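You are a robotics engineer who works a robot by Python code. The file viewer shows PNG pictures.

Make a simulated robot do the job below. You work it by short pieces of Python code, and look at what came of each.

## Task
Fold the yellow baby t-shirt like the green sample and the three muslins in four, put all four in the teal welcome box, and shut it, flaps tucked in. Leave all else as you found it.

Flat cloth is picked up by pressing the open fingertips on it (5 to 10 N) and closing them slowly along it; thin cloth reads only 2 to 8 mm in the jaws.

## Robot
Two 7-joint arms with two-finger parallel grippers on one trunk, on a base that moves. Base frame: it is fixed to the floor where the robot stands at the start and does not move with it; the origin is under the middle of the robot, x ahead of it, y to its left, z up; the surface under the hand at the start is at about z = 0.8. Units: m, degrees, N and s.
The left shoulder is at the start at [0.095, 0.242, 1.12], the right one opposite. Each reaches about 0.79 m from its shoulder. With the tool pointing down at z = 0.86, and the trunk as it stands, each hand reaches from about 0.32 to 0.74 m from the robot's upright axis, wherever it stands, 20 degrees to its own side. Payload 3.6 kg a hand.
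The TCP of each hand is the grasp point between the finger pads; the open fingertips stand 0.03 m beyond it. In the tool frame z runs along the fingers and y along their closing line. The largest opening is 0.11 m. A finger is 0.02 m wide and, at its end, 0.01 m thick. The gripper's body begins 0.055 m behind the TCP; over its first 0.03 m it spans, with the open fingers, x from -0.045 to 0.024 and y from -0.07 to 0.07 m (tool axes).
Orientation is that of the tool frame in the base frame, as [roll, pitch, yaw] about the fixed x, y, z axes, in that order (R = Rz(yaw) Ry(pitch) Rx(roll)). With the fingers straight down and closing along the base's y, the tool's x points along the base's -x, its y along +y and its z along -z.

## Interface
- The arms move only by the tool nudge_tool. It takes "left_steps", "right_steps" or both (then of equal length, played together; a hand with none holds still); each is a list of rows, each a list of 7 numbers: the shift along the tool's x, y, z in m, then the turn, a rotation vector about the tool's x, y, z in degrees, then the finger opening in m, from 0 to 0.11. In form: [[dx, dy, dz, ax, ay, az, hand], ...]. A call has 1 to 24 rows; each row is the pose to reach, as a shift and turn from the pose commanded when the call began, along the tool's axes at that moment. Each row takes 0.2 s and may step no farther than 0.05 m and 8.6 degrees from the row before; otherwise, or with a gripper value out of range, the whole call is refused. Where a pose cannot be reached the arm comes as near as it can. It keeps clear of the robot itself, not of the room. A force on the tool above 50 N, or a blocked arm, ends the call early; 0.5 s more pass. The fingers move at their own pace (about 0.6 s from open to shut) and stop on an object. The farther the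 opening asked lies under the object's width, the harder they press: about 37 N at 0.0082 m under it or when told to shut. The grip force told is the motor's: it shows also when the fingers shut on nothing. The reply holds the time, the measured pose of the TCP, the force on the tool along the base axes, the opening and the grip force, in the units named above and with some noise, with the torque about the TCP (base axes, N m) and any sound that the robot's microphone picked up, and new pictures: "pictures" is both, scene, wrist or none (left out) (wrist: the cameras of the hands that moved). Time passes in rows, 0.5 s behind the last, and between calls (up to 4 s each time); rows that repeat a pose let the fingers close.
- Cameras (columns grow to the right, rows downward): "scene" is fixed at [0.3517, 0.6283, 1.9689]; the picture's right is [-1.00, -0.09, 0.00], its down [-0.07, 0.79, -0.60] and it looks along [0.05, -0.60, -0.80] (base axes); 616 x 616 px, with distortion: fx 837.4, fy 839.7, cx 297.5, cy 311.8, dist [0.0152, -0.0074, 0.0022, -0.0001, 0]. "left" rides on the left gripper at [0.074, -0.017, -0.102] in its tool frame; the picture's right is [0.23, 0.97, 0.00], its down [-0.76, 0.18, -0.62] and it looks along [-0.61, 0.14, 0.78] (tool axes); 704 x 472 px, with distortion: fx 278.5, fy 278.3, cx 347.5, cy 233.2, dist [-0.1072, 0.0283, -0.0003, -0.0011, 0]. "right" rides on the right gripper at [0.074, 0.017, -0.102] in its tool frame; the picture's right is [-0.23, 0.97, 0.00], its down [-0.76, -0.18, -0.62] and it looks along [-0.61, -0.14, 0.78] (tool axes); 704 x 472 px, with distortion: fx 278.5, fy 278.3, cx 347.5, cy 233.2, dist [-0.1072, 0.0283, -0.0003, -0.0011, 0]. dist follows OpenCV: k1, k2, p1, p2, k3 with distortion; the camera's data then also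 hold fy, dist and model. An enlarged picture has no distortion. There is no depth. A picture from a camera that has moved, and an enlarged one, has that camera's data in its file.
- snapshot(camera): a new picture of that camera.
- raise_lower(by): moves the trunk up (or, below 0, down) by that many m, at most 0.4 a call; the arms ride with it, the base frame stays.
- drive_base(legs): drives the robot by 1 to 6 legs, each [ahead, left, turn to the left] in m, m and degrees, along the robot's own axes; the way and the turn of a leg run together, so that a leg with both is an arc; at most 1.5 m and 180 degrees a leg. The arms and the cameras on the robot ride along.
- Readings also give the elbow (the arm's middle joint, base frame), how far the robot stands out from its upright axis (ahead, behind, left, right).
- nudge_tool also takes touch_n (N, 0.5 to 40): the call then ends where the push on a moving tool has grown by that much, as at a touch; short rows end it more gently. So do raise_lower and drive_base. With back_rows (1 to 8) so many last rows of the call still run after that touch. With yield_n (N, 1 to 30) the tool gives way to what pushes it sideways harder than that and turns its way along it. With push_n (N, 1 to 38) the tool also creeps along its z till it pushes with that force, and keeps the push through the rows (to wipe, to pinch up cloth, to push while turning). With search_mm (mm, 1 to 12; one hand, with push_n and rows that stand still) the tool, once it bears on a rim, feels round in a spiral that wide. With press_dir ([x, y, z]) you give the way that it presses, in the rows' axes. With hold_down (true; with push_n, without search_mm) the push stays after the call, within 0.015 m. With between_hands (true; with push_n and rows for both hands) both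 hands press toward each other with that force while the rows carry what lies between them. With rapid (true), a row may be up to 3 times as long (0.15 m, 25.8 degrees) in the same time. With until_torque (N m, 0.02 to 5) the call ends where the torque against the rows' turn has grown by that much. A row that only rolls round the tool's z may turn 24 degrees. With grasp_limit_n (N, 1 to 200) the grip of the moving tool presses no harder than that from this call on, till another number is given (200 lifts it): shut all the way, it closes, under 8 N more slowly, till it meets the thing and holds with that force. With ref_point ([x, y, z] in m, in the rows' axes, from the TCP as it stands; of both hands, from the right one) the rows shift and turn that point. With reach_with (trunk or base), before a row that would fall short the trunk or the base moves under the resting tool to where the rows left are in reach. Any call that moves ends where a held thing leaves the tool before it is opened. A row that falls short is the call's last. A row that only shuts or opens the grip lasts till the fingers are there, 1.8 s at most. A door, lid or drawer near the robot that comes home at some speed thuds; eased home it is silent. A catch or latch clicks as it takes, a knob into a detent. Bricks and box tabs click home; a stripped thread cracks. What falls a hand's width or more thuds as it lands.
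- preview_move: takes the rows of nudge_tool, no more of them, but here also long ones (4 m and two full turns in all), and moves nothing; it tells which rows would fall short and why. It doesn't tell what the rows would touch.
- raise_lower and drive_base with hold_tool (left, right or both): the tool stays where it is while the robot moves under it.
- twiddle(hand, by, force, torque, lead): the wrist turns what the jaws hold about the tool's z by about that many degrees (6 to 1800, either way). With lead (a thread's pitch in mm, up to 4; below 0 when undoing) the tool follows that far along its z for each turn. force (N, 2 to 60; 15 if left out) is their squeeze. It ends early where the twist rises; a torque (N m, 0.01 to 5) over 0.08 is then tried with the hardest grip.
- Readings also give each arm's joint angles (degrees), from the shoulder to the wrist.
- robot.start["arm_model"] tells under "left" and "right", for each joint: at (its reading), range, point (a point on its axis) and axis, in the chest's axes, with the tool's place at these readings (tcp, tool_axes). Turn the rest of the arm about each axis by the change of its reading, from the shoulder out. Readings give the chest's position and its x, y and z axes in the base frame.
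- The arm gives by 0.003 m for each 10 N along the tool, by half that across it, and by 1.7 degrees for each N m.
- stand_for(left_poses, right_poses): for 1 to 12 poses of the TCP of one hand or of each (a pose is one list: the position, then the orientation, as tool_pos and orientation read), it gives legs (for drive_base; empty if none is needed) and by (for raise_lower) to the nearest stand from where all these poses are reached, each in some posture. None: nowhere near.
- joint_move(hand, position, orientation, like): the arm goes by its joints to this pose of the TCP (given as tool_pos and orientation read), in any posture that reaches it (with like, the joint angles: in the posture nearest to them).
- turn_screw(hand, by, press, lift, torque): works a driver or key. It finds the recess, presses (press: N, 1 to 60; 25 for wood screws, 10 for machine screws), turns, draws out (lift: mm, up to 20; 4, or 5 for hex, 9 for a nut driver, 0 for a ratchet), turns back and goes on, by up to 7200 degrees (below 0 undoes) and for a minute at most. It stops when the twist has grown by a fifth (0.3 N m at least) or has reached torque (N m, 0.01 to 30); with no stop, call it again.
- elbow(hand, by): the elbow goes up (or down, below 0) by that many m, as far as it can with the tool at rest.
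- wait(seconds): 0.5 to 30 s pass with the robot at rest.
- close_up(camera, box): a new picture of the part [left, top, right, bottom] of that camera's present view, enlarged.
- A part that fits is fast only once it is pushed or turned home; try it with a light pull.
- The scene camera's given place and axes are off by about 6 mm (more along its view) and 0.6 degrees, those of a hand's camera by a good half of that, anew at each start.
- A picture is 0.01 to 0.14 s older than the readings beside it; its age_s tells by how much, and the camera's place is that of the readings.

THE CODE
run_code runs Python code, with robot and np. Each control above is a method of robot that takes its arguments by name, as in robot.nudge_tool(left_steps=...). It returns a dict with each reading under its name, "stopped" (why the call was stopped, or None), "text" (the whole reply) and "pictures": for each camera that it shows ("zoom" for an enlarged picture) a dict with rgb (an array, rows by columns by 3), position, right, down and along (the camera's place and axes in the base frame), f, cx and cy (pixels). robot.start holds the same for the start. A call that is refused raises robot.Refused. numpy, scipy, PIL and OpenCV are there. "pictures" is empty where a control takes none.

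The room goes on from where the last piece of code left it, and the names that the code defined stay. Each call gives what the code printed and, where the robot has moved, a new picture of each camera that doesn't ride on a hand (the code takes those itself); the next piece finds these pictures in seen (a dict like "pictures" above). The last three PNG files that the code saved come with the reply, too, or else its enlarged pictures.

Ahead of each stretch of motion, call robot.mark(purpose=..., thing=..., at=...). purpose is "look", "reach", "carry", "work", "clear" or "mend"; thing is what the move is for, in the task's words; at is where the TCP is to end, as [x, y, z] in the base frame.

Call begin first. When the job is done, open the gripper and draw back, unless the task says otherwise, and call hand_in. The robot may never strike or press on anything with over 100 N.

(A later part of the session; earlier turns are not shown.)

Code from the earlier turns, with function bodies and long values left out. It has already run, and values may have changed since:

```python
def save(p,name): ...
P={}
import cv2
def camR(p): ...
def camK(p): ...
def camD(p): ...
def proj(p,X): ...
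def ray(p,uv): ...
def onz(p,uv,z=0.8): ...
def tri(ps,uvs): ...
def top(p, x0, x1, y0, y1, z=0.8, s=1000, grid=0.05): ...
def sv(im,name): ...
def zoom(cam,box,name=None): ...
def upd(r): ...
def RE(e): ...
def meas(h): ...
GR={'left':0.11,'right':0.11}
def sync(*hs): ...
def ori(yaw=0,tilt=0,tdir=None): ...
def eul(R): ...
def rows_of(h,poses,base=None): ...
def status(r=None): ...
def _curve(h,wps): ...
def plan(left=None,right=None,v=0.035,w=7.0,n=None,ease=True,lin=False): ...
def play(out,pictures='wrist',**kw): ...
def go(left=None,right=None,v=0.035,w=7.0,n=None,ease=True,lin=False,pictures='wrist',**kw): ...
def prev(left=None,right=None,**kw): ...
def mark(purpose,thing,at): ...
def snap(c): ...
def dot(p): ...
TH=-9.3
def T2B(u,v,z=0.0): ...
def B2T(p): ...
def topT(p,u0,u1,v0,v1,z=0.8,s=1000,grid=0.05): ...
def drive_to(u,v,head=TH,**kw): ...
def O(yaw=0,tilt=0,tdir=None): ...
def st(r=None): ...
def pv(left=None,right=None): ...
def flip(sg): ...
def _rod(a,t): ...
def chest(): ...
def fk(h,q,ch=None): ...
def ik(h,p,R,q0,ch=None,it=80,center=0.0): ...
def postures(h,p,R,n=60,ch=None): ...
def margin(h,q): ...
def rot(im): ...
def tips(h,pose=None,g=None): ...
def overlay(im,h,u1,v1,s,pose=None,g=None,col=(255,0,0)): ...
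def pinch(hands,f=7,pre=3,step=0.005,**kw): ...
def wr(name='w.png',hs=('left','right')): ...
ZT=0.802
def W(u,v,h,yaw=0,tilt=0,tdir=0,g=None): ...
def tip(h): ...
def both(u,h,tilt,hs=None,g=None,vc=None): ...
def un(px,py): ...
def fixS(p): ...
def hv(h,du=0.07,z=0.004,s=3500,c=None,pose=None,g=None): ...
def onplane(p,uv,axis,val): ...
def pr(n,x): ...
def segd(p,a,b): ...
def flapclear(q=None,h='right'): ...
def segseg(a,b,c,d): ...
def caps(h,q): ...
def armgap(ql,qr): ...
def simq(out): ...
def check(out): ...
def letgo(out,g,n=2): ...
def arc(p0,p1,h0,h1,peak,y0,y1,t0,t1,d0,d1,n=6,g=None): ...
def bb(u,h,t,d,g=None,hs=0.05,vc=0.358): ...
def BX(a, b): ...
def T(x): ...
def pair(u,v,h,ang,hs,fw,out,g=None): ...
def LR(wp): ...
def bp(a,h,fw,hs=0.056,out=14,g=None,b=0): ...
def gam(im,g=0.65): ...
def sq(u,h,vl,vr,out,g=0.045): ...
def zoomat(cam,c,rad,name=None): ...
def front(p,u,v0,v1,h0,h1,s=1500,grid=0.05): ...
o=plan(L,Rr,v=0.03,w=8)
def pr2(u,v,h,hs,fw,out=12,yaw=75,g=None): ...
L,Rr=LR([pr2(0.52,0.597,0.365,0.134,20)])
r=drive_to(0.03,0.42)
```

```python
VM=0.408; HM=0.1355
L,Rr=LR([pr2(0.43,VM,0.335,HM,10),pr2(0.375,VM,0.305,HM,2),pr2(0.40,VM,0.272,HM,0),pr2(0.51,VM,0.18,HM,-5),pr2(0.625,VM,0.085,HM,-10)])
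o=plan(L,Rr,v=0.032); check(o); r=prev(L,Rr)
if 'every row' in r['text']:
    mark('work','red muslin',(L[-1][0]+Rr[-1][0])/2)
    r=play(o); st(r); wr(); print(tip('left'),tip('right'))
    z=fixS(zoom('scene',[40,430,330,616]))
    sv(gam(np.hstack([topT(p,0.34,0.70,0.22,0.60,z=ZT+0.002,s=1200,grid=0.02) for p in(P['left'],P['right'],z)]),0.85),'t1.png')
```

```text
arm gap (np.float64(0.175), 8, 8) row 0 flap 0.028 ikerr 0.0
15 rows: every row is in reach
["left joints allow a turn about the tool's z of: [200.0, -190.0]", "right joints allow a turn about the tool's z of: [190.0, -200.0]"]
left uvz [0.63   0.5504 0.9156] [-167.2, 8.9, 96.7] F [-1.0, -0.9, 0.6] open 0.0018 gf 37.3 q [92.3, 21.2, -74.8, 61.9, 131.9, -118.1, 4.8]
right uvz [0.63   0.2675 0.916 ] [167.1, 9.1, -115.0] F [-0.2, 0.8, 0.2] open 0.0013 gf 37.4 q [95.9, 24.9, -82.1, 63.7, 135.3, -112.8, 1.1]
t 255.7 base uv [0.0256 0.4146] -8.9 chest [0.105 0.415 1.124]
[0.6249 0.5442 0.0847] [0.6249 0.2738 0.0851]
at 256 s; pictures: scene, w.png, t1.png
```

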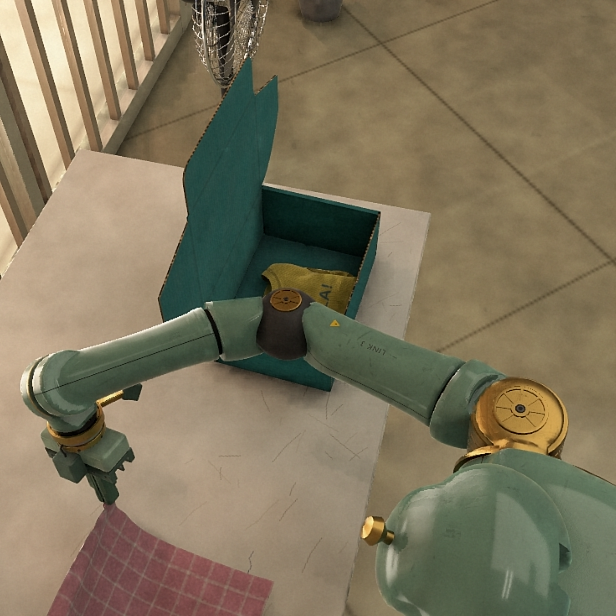

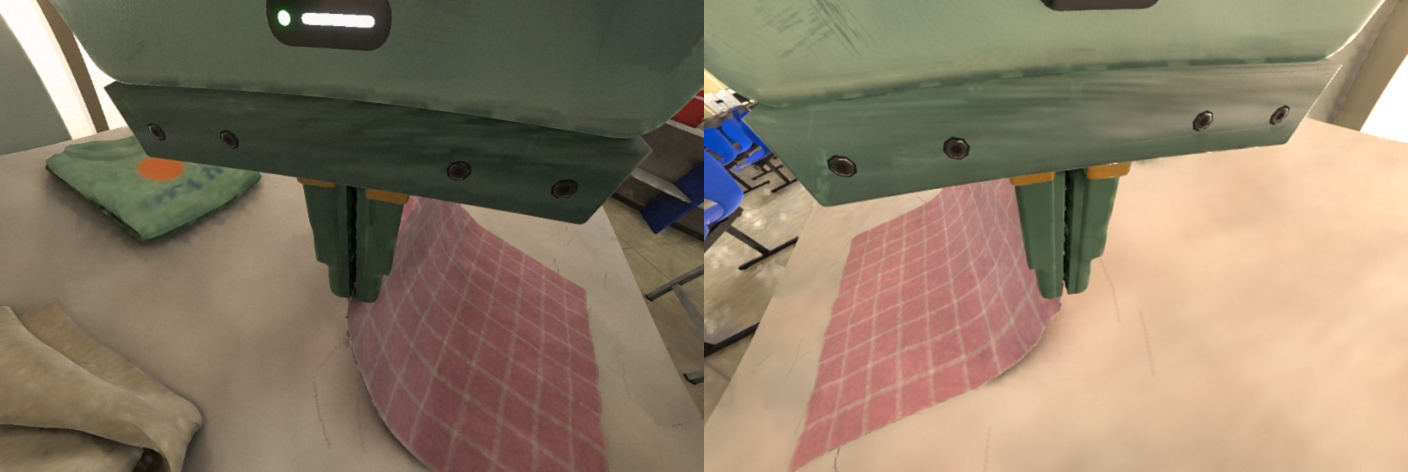

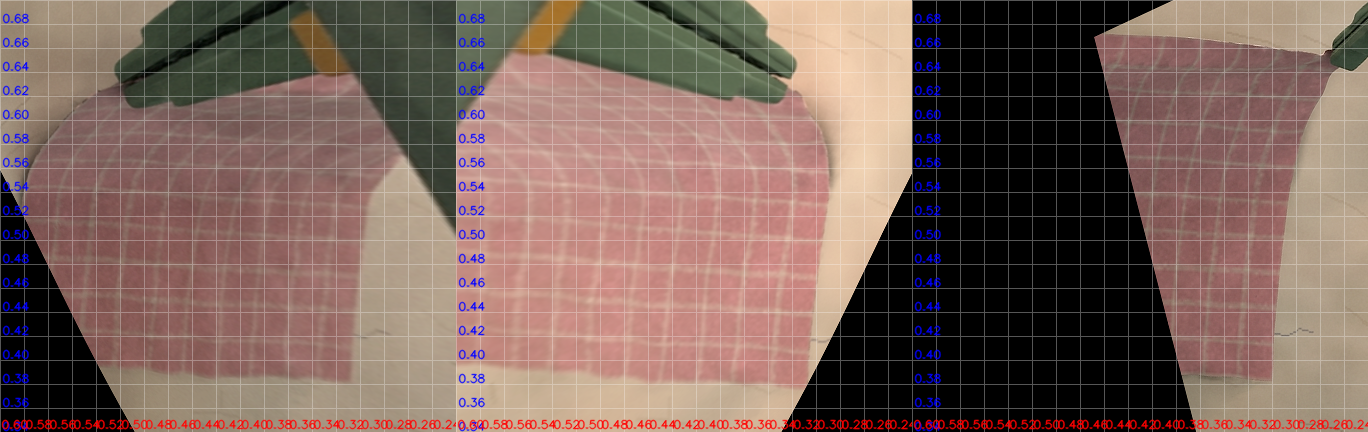

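```python
L=[W(0.678,0.556,0.075,-75,14,-120)]; Rr=[W(0.662,0.286,0.075,75,14,120)]
o=plan(L,Rr,v=0.02); check(o)
r=play(o); st(r); wr(); print(tip('left'),tip('right'))
z=fixS(zoom('scene',[40,430,330,616]))
sv(gam(np.hstack([topT(p,0.38,0.62,0.26,0.64,z=ZT+0.002,s=1200,grid=0.02) for p in(P['left'],P['right'],z)]),0.85),'t1.png')
```

```text
arm gap (np.float64(0.176), 8, 8) row 0 flap 0.029 ikerr 0.0001
["left joints allow a turn about the tool's z of: [160.0, -190.0]", "right joints allow a turn about the tool's z of: [190.0, -180.0]"]
left uvz [0.6819 0.5628 0.9064] [-169.9, 9.7, 96.7] F [-0.6, -0.3, -0.2] open 0.0018 gf 36.7 q [93.6, 11.7, -71.7, 38.2, 124.7, -116.5, -10.7]
right uvz [0.6661 0.2812 0.9061] [170.0, 10.0, -115.1] F [-0.3, 0.7, -0.1] open 0.0013 gf 37.1 q [95.2, 17.3, -80.3, 50.3, 129.9, -110.6, -6.4]
t 257.2 base uv [0.0256 0.4146] -8.9 chest [0.105 0.415 1.124]
[0.6782 0.5566 0.0753] [0.6625 0.2876 0.075 ]
at 257 s; pictures: scene, w.png, t1.png
```

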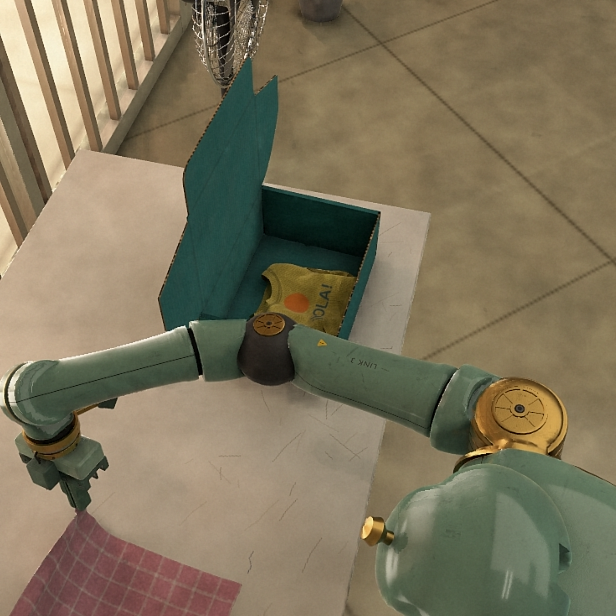

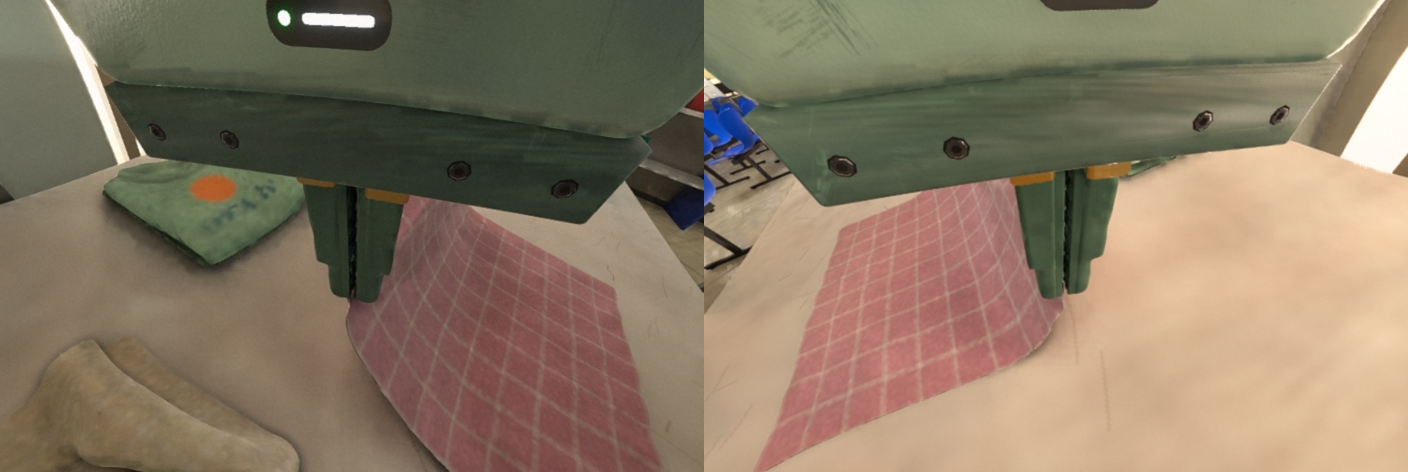

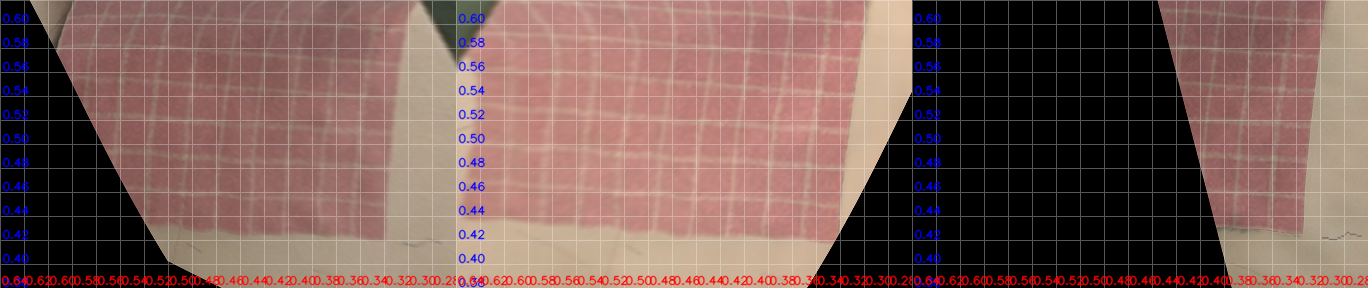

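```python
def fp(pl,pr_,h,fw,out=10,yaw=75,ang=0,g=None):
    return [W(p[0],p[1],h,-yaw*sg+ang,np.hypot(fw,out),np.degrees(np.arctan2(-sg*out,fw))+ang,g) for p,sg in((pl,1),(pr_,-1))]
def foldpath(l0,r0,l1,r1,prof,ang=0,yaw=75,out=10):
    l0,r0,l1,r1=map(np.array,(l0,r0,l1,r1))
    return LR([fp(l0+(l1-l0)*s,r0+(r1-r0)*s,h,fw,out,yaw,ang) for s,h,fw in prof])
L,Rr=foldpath((0.678,0.556),(0.662,0.287),(0.462,0.596),(0.434,0.329),[(0.17,0.112,-2),(0.42,0.128,10),(0.70,0.098,22),(0.92,0.045,28),(1.0,0.016,30)],ang=-4)
o=plan(L,Rr,v=0.028); check(o); r=prev(L,Rr)
if 'every row' in r['text']:
    mark('work','red muslin',(L[-1][0]+Rr[-1][0])/2)
    r=play(o); st(r); wr(); print(tip('left'),tip('right'))
    z=fixS(zoom('scene',[80,470,300,616]))
    sv(gam(np.hstack([topT(p,0.39,0.63,0.27,0.65,z=ZT+0.003,s=1200,grid=0.02) for p in(P['left'],P['right'],z)]),0.85),'t1.png')
```

```text
arm gap (np.float64(0.164), 8, 8) row 10 flap 0.038 ikerr 0.0001
10 rows: every row is in reach
["left joints allow a turn about the tool's z of: [210.0, -190.0]", "right joints allow a turn about the tool's z of: [170.0, -280.0]"]
left uvz [0.4478 0.6025 0.843 ] [153.0, 16.8, 87.5] F [-0.7, -0.6, -0.5] open 0.0018 gf 37.5 q [60.2, 59.9, -72.7, 139.8, 62.1, -87.8, 25.4]
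right uvz [0.4197 0.3255 0.8423] [-153.1, 16.7, -114.2] F [-0.4, 0.3, 0.1] open 0.0013 gf 37.1 q [84.6, 35.2, -102.3, 139.6, 66.7, -107.5, 71.6]
t 260.9 base uv [0.0256 0.4146] -8.9 chest [0.104 0.415 1.125]
[0.4623 0.5964 0.0154] [0.4348 0.3294 0.0147]
at 261 s; pictures: scene, w.png, t1.png
```

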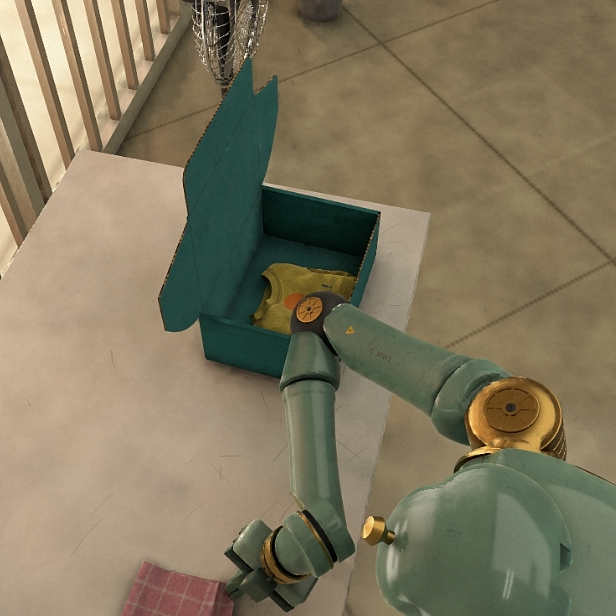

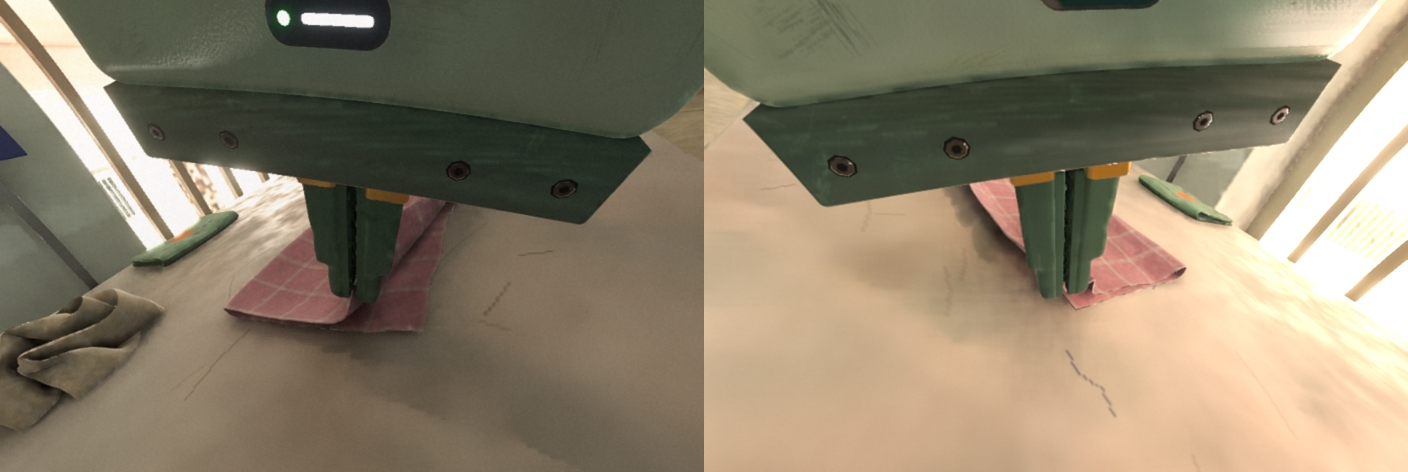

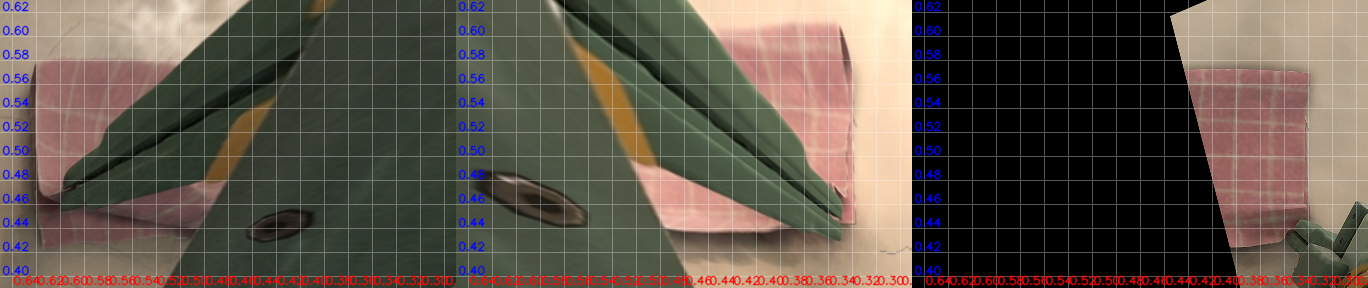

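```python
a=zoom('left',[260,120,490,274]); b=zoom('right',[200,140,420,288]); sv(gam(np.hstack([rot(a['rgb'])[:470],rot(b['rgb'])[:470]]),0.85),'z2.png')
sv(gam(np.hstack([topT(a,0.40,0.60,0.50,0.66,z=ZT+0.000,s=3000,grid=0.02),topT(b,0.40,0.60,0.28,0.44,z=ZT+0.003,s=3000,grid=0.02),topT(z,0.40,0.60,0.28,0.44,z=ZT+0.003,s=3000,grid=0.02)]),0.85),'t1.png')
```

```text
at 261 s; pictures: z2.png, t1.png
```

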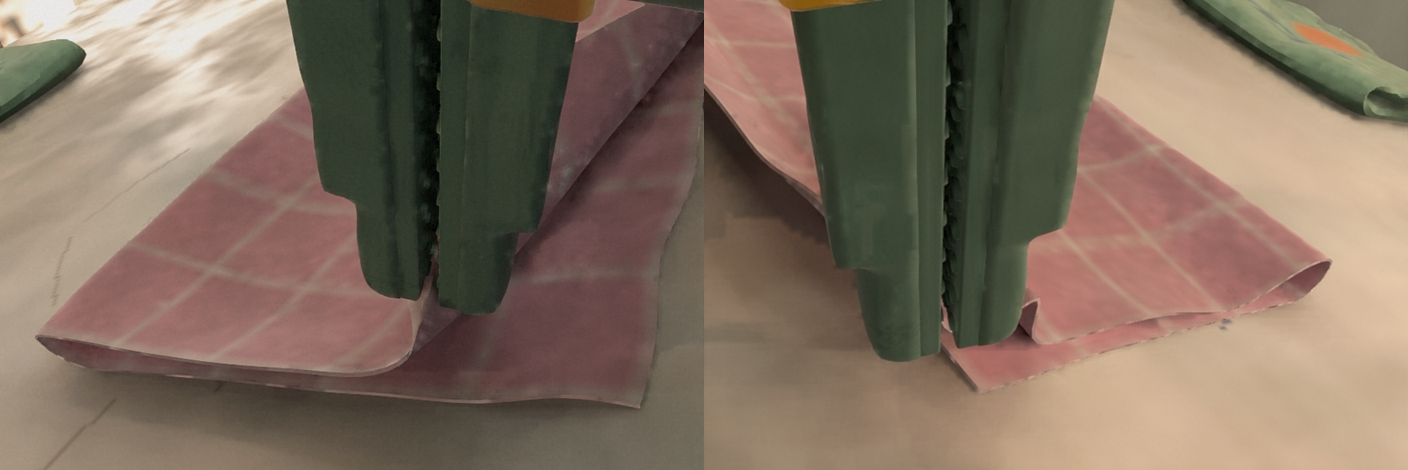

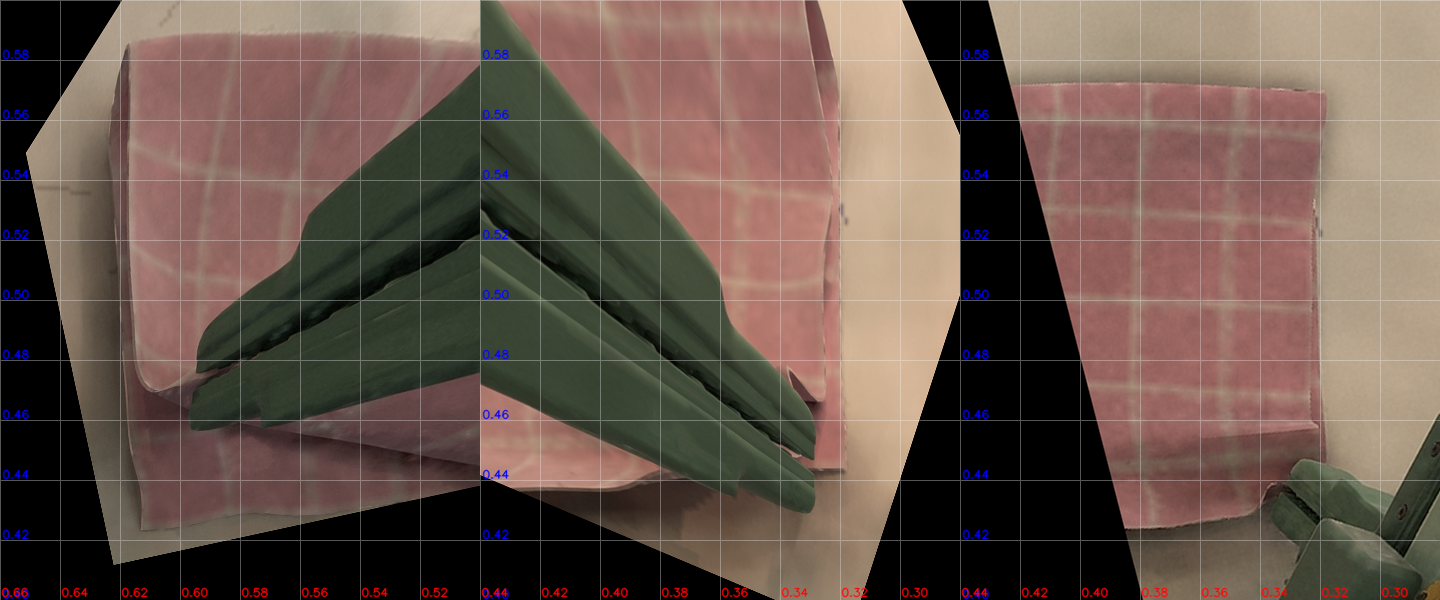

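```python
sync()
def hp(pl,pr_,fw,out=10,yaw=75,ang=0,g=None):
    return [W(p[0],p[1],p[2],-yaw*sg+ang,np.hypot(fw,out),np.degrees(np.arctan2(-sg*out,fw))+ang,g) for p,sg in((pl,1),(pr_,-1))]
L,Rr=LR([hp((0.485,0.597,0.075),(0.495,0.332,0.085),24),hp((0.555,0.598,0.115),(0.595,0.335,0.13),14,ang=3),hp((0.505,0.596,0.085),(0.525,0.330,0.10),22,ang=3),hp((0.465,0.595,0.04),(0.478,0.328,0.045),28,ang=2),hp((0.452,0.594,0.016),(0.460,0.327,0.016),30,ang=2)])
o=plan(L,Rr,v=0.026); check(o); r=prev(L,Rr)
if 'every row' in r['text']:
    mark('mend','red muslin',(L[-1][0]+Rr[-1][0])/2)
    r=play(o); st(r); print(tip('left'),tip('right'))
    z=fixS(zoom('scene',[80,470,300,616]))
    a=zoom('left',[260,120,490,274]); b=zoom('right',[200,140,420,288]); sv(gam(np.hstack([rot(a['rgb'])[:470],rot(b['rgb'])[:470]]),0.85),'z2.png')
    sv(gam(np.hstack([topT(a,0.40,0.62,0.50,0.66,z=ZT+0.000,s=2700,grid=0.02),topT(b,0.40,0.62,0.28,0.44,z=ZT+0.003,s=2700,grid=0.02),topT(z,0.40,0.62,0.28,0.44,z=ZT+0.003,s=2700,grid=0.02)]),0.85),'t1.png')
```

```text
arm gap (np.float64(0.162), 8, 8) row 2 flap 0.081 ikerr 0.0
13 rows: every row is in reach
["left joints allow a turn about the tool's z of: [240.0, -180.0]", "right joints allow a turn about the tool's z of: [180.0, -260.0]"]
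left uvz [0.437  0.5979 0.843 ] [152.5, 16.8, 93.4] F [0.0, -0.3, -0.3] open 0.0018 gf 37.4 q [60.8, 57.7, -75.6, 142.4, 60.3, -95.7, 38.0]
right uvz [0.445  0.3223 0.8444] [-152.6, 16.7, -108.2] F [-0.4, 0.2, 0.0] open 0.0013 gf 36.9 q [83.3, 39.2, -98.3, 136.4, 63.9, -98.2, 55.5]
t 264.9 base uv [0.0256 0.4146] -8.9 chest [0.104 0.415 1.125]
[0.4522 0.5934 0.0155] [0.4598 0.3278 0.0169]
at 265 s; pictures: scene, z2.png, t1.png
```

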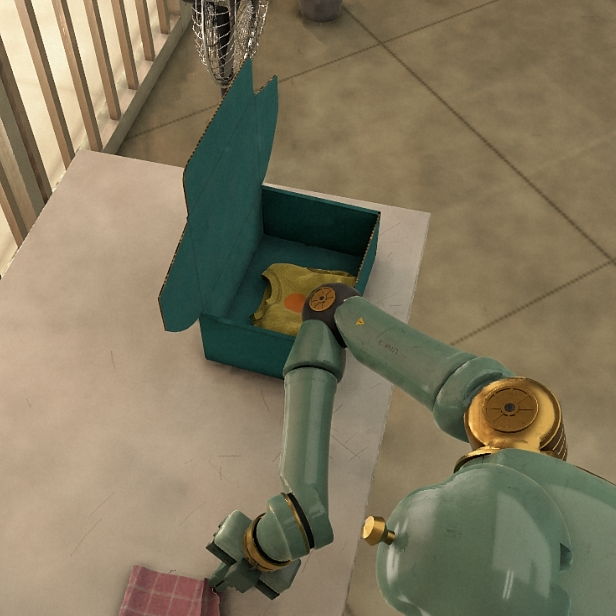

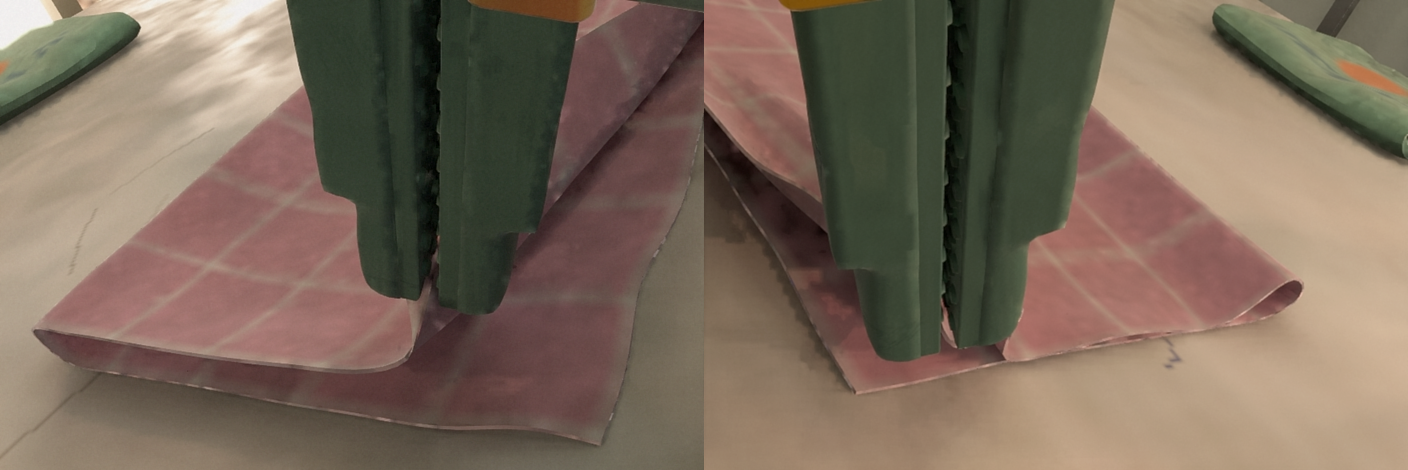

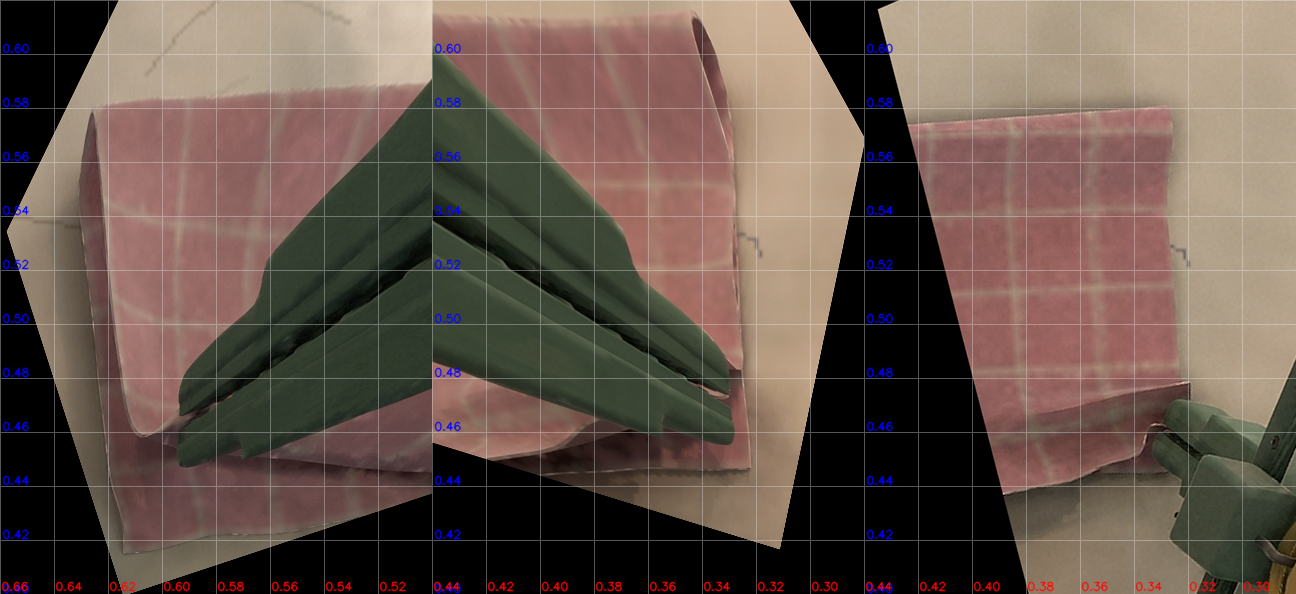

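```python
GR['left']=GR['right']=0.02
a_=hp((0.440,0.600,0.016),(0.445,0.322,0.016),26,ang=2,g=0.02); b_=hp((0.435,0.60,0.05),(0.44,0.325,0.05),20,ang=2)
L=[a_[0],b_[0],W(0.52,0.585,0.10,-125,8,-100,0.024),W(0.563,0.478,0.05,-176,10,184,0.024)]
Rr=[a_[1],b_[1],W(0.435,0.36,0.09,45,16,10,0.024),W(0.443,0.470,0.05,4,16,4,0.024)]
o=letgo(plan(L,Rr,v=0.03,w=8),0.02); check(o); r=prev(L,Rr,v=0.03,w=8)
```

```text
arm gap (np.float64(0.028), 8, 8) row 17 flap 0.117 ikerr 0.0005
16 rows: every row is in reach
at 265 s; pictures: scene
```

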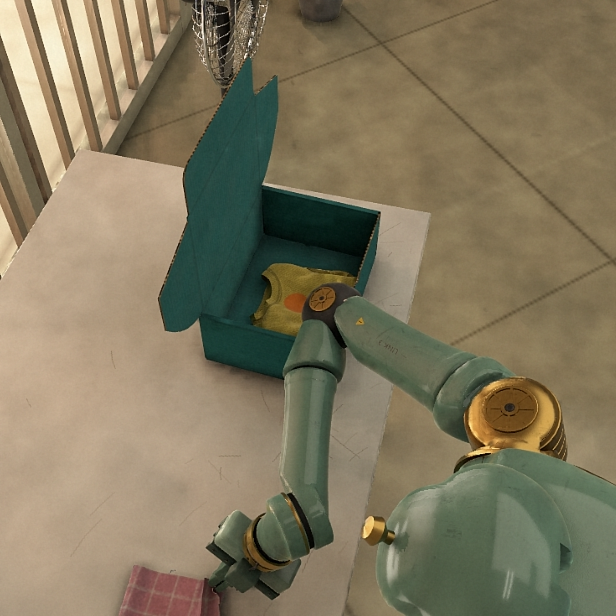

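```python
mark('clear','red muslin',L[2][0])
o=letgo(plan(L[:3],Rr[:3],v=0.03,w=8),0.02)
r=play(o); st(r); wr()
z=fixS(zoom('scene',[80,470,300,616]))
sv(gam(np.hstack([topT(p,0.38,0.62,0.28,0.66,z=ZT+0.003,s=1200,grid=0.02) for p in(P['left'],P['right'],z)]),0.85),'t1.png')
```

```text
["left joints allow a turn about the tool's z of: [170.0, -230.0]", "right joints allow a turn about the tool's z of: [80.0, -290.0]"]
left uvz [0.5201 0.5887 0.9323] [176.7, 7.3, 45.6] F [-0.6, 0.5, -0.1] open 0.0226 gf 0.0 q [87.0, 42.4, -70.6, 106.7, 126.5, -117.7, -23.2]
right uvz [0.4255 0.3592 0.9217] [-170.3, 13.2, -143.1] F [-0.2, -0.2, 0.0] open 0.0231 gf 0.1 q [104.8, 25.8, -96.2, 130.5, 105.3, -104.6, 94.2]
t 268.1 base uv [0.0256 0.4146] -8.9 chest [0.104 0.415 1.125]
at 268 s; pictures: scene, w.png, t1.png
```

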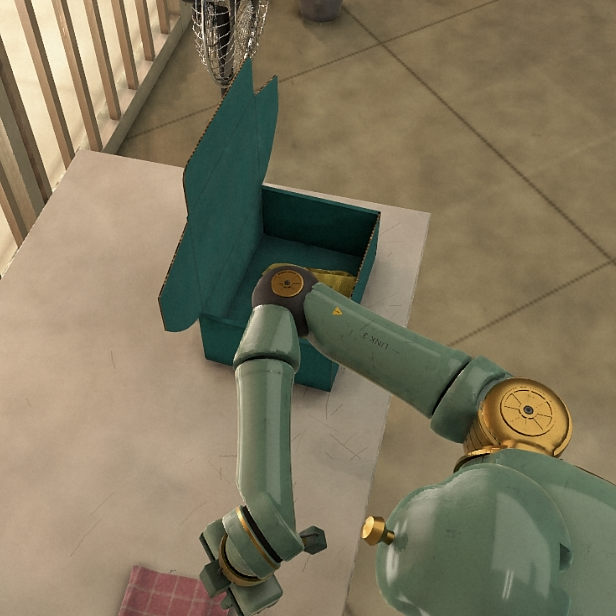

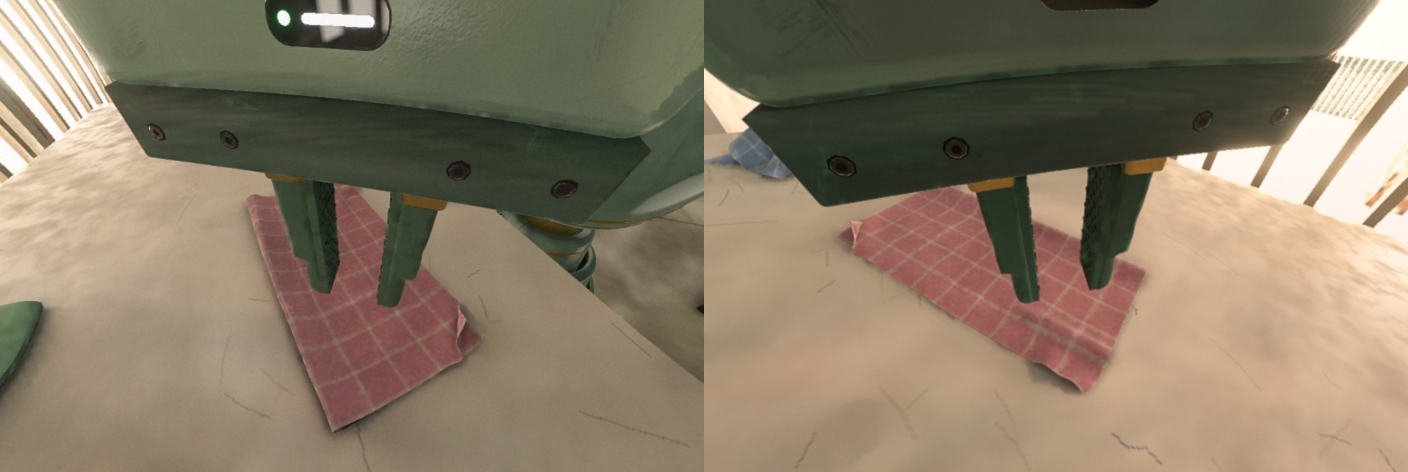

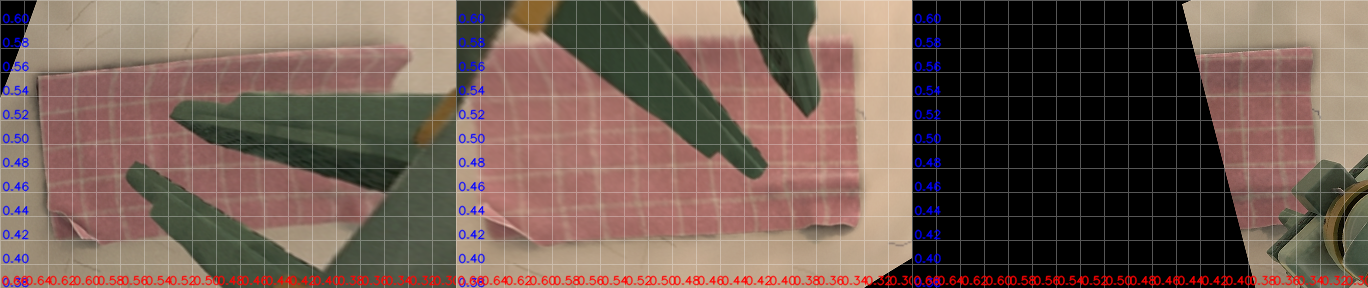

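```python
L=[W(0.558,0.477,0.04,-176.5,10,183.5,0.024)]; Rr=[W(0.441,0.471,0.04,3.5,16,3.5,0.024)]
mark('reach','red muslin',W(0.558,0.477,0.003,-176.5,10,183.5)[0])
o=plan(L,Rr,v=0.03,w=8); check(o)
r=play(o); st(r); wr()
sv(gam(np.hstack([overlay(topT(P[h],0.40,0.60,0.30,0.65,z=ZT+0.003,s=1900,grid=0.02),h,0.60,0.65,1900) for h in('left','right')]),0.85),'t1.png')
```

```text
arm gap (np.float64(0.023), 8, 8) row 6 flap 0.115 ikerr 0.0001
["left joints allow a turn about the tool's z of: [120.0, -280.0]", "right joints allow a turn about the tool's z of: [30.0, -320.0]"]
left uvz [0.5632 0.4776 0.8715] [179.8, 9.8, -5.9] F [0.0, 0.8, 0.3] open 0.0226 gf 0.1 q [82.3, 13.6, -70.2, 76.1, 123.6, -130.4, -70.5]
right uvz [0.4323 0.4709 0.8717] [-179.9, 16.3, 174.2] F [-0.5, -0.1, -0.1] open 0.0231 gf 0.0 q [101.8, 2.4, -102.0, 109.6, 100.7, -100.4, 137.9]
t 270.2 base uv [0.0256 0.4146] -8.9 chest [0.105 0.415 1.124]
at 270 s; pictures: scene, w.png, t1.png
```

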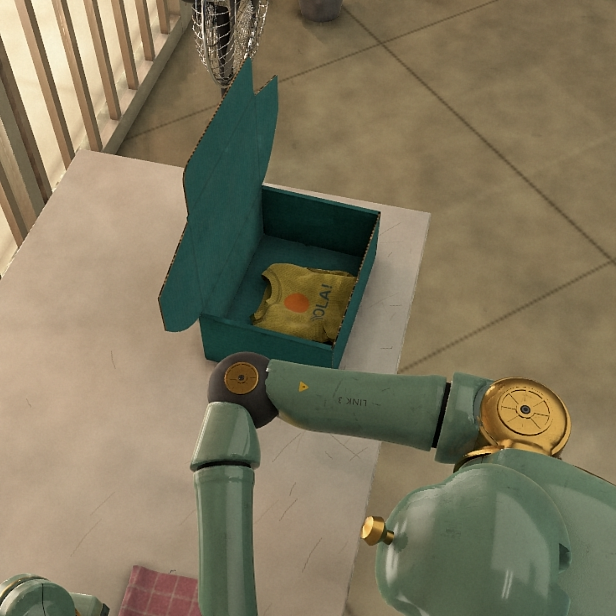

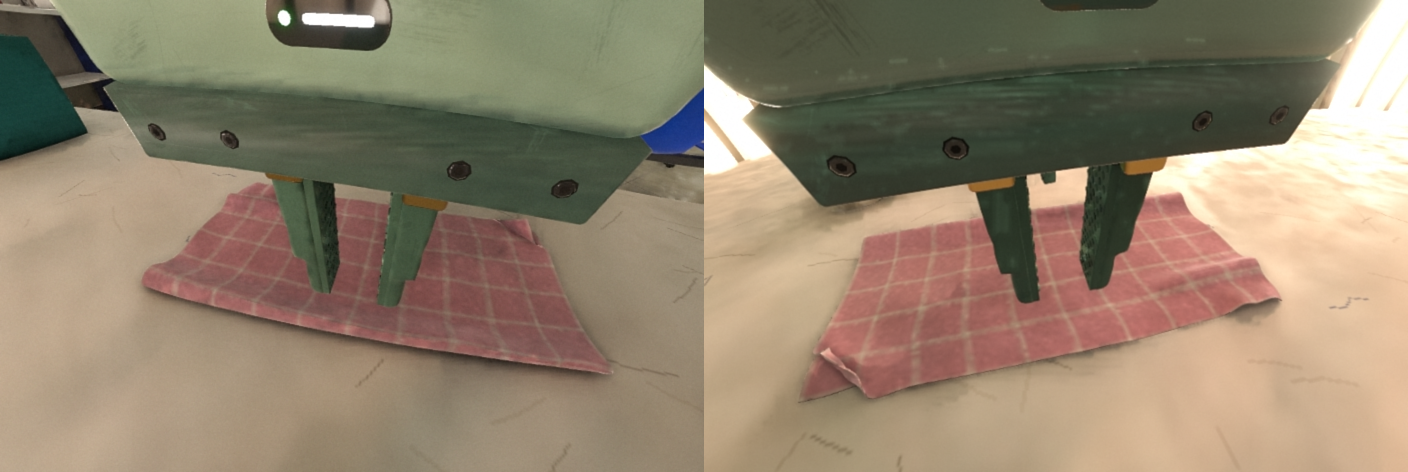

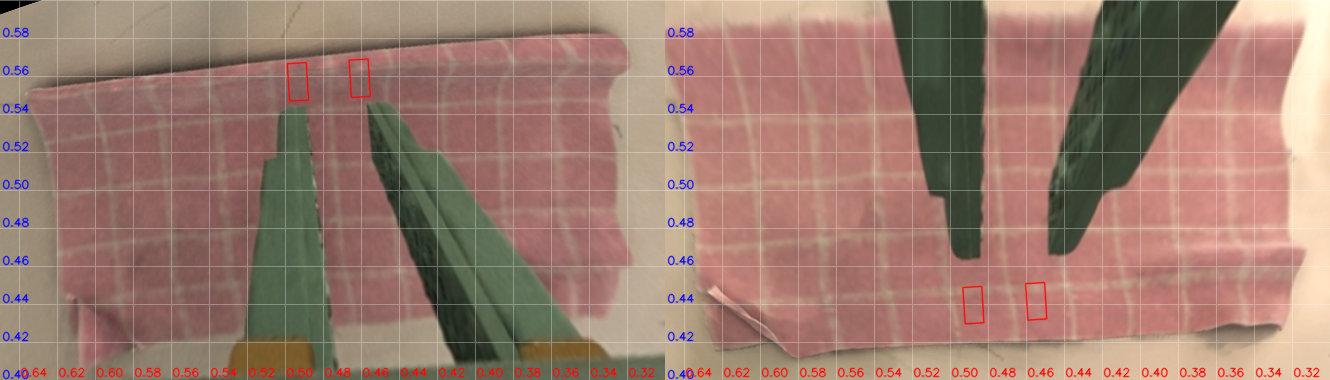

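```python
L=[W(0.558,0.478,0.006,-176,10,184,0.024)]; Rr=[W(0.445,0.472,0.009,4,16,4,0.024)]
r=go(L,Rr,v=0.018,pictures='none')
r=pinch(['left','right'],f=7,pre=4); st(r); wr(); print(tip('left'),tip('right'))
```

```text
["left joints allow a turn about the tool's z of: [110.0, -290.0]", "right joints allow a turn about the tool's z of: [30.0, -300.0]"]
left uvz [0.5624 0.4778 0.8316] [180.0, 9.6, -5.1] F [0.0, 1.3, 8.4] open 0.0 gf 25.7 q [76.5, 12.4, -67.9, 74.0, 115.5, -128.1, -74.2]
right uvz [0.4379 0.472  0.8365] [-179.8, 16.4, 174.9] F [-0.6, -0.6, 6.1] open 0.0 gf 26.7 q [97.0, 2.2, -104.4, 106.6, 94.6, -98.0, 135.1]
t 274.7 base uv [0.0257 0.4145] -8.9 chest [0.103 0.415 1.124]
[0.5574 0.4774 0.    ] [0.4463 0.4725 0.0057]
at 275 s; pictures: scene, w.png
```

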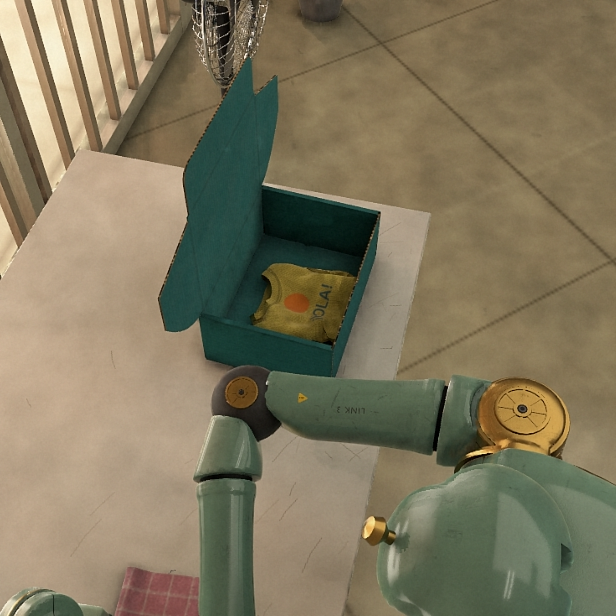

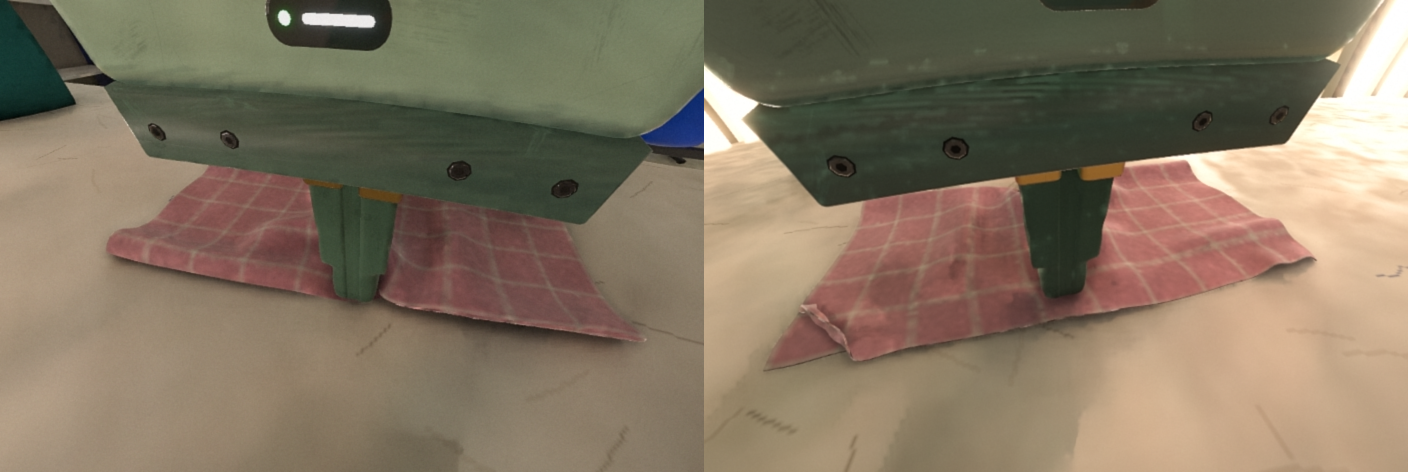

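```python
mark('mend','red muslin',W(0.556,0.477,0.003,-176,10,184)[0])
L=[W(0.555,0.478,0.02,-176,9,184,0.012),W(0.554,0.478,0.02,-176,8,184,0.044),W(0.554,0.478,0.005,-176,8,184,0.044)]
Rr=[W(0.445,0.472,0.024,4,16,4,0.012),W(0.444,0.472,0.024,4,16,4,0.044),W(0.444,0.472,0.009,4,16,4,0.044)]
o={'left':[L[0],L[1],L[1],L[2]],'right':[Rr[0],Rr[1],Rr[1],Rr[2]]}; check(o)
r=play(o); a,b=P['left'],P['right']
r=pinch(['left','right'],f=8,pre=4,step=0.004); st(r); print(tip('left'),tip('right'))
sv(np.vstack([np.hstack([rot(a['rgb'])[150:400],rot(b['rgb'])[150:400]]),np.hstack([rot(P['left']['rgb'])[150:400],rot(P['right']['rgb'])[150:400]])]),'w.png')
```

```text
arm gap (np.float64(0.013), 8, 8) row 1 flap 0.144 ikerr 0.0001
["left joints allow a turn about the tool's z of: [110.0, -290.0]", "right joints allow a turn about the tool's z of: [30.0, -300.0]"]
left uvz [0.5568 0.4781 0.8321] [-180.0, 7.8, -5.4] F [0.3, -0.5, 9.0] open 0.0021 gf 37.3 q [76.0, 13.7, -68.4, 77.7, 114.0, -127.1, -73.0]
right uvz [0.4368 0.471  0.8365] [179.5, 16.1, 174.2] F [-0.3, -0.4, 8.3] open 0.0081 gf 19.1 q [97.0, 2.6, -104.4, 106.9, 94.4, -97.3, 135.4]
t 286.3 base uv [0.0257 0.4146] -8.9 chest [0.103 0.415 1.124]
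[5.527e-01 4.778e-01 4.000e-04] [0.4451 0.4718 0.0057]
at 286 s; pictures: scene, w.png
```

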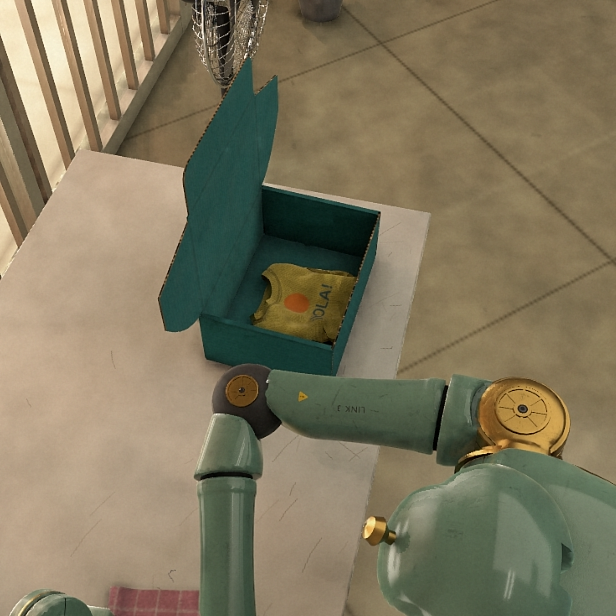

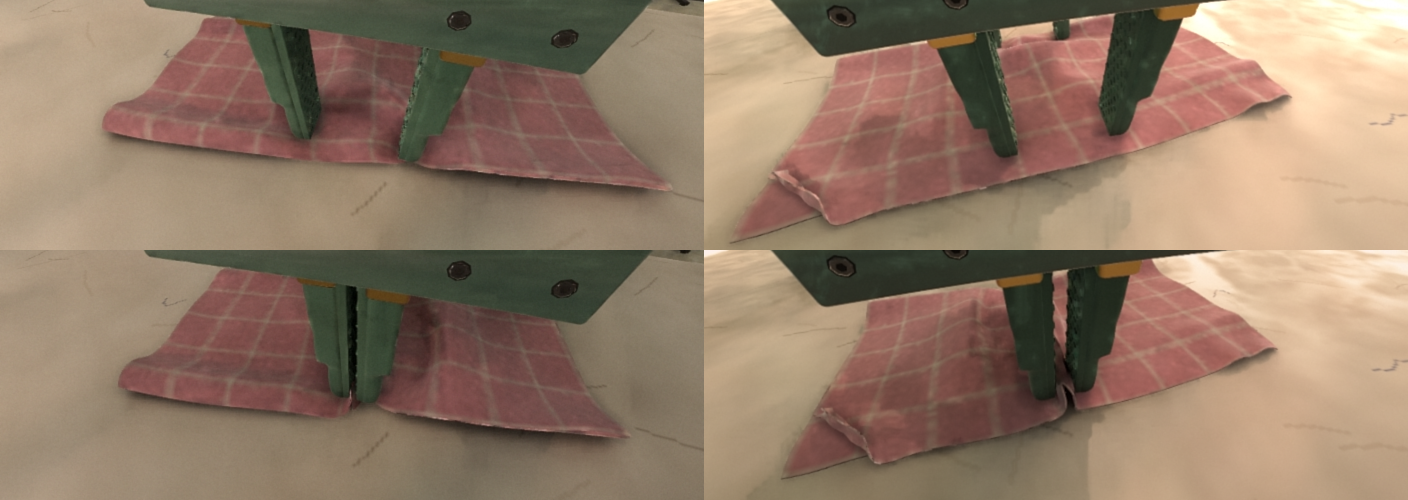

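```python
mark('work','red muslin',T2B(0.50,0.45,1.03))
L=[W(0.554,0.478,0.06,-176,9,184),W(0.555,0.478,0.185,-176,11,184)]; Rr=[W(0.444,0.471,0.062,4,15,4),W(0.444,0.471,0.187,4,14,4)]
o=plan(L,Rr,v=0.024); check(o); r=prev(L,Rr)
r=play(o); st(r); wr(); print(tip('left'),tip('right'))
```

```text
arm gap (np.float64(0.011), 8, 8) row 0 flap 0.143 ikerr 0.0002
7 rows: every row is in reach
["left joints allow a turn about the tool's z of: [130.0, -260.0]", "right joints allow a turn about the tool's z of: [90.0, -340.0]"]
left uvz [0.5625 0.4793 1.013 ] [179.8, 11.4, -5.4] F [-0.7, 0.0, -0.6] open 0.0021 gf 37.5 q [102.9, 14.2, -76.2, 74.0, 151.0, -139.2, -60.7]
right uvz [0.4377 0.4717 1.0156] [-179.6, 13.9, 174.8] F [0.0, -0.2, -0.3] open 0.0023 gf 36.6 q [119.9, 4.0, -91.3, 106.4, 126.9, -106.0, 132.3]
t 288.7 base uv [0.0256 0.4146] -8.9 chest [0.104 0.415 1.125]
[0.5566 0.4788 0.1816] [0.4449 0.472  0.1845]
at 289 s; pictures: scene, w.png
```

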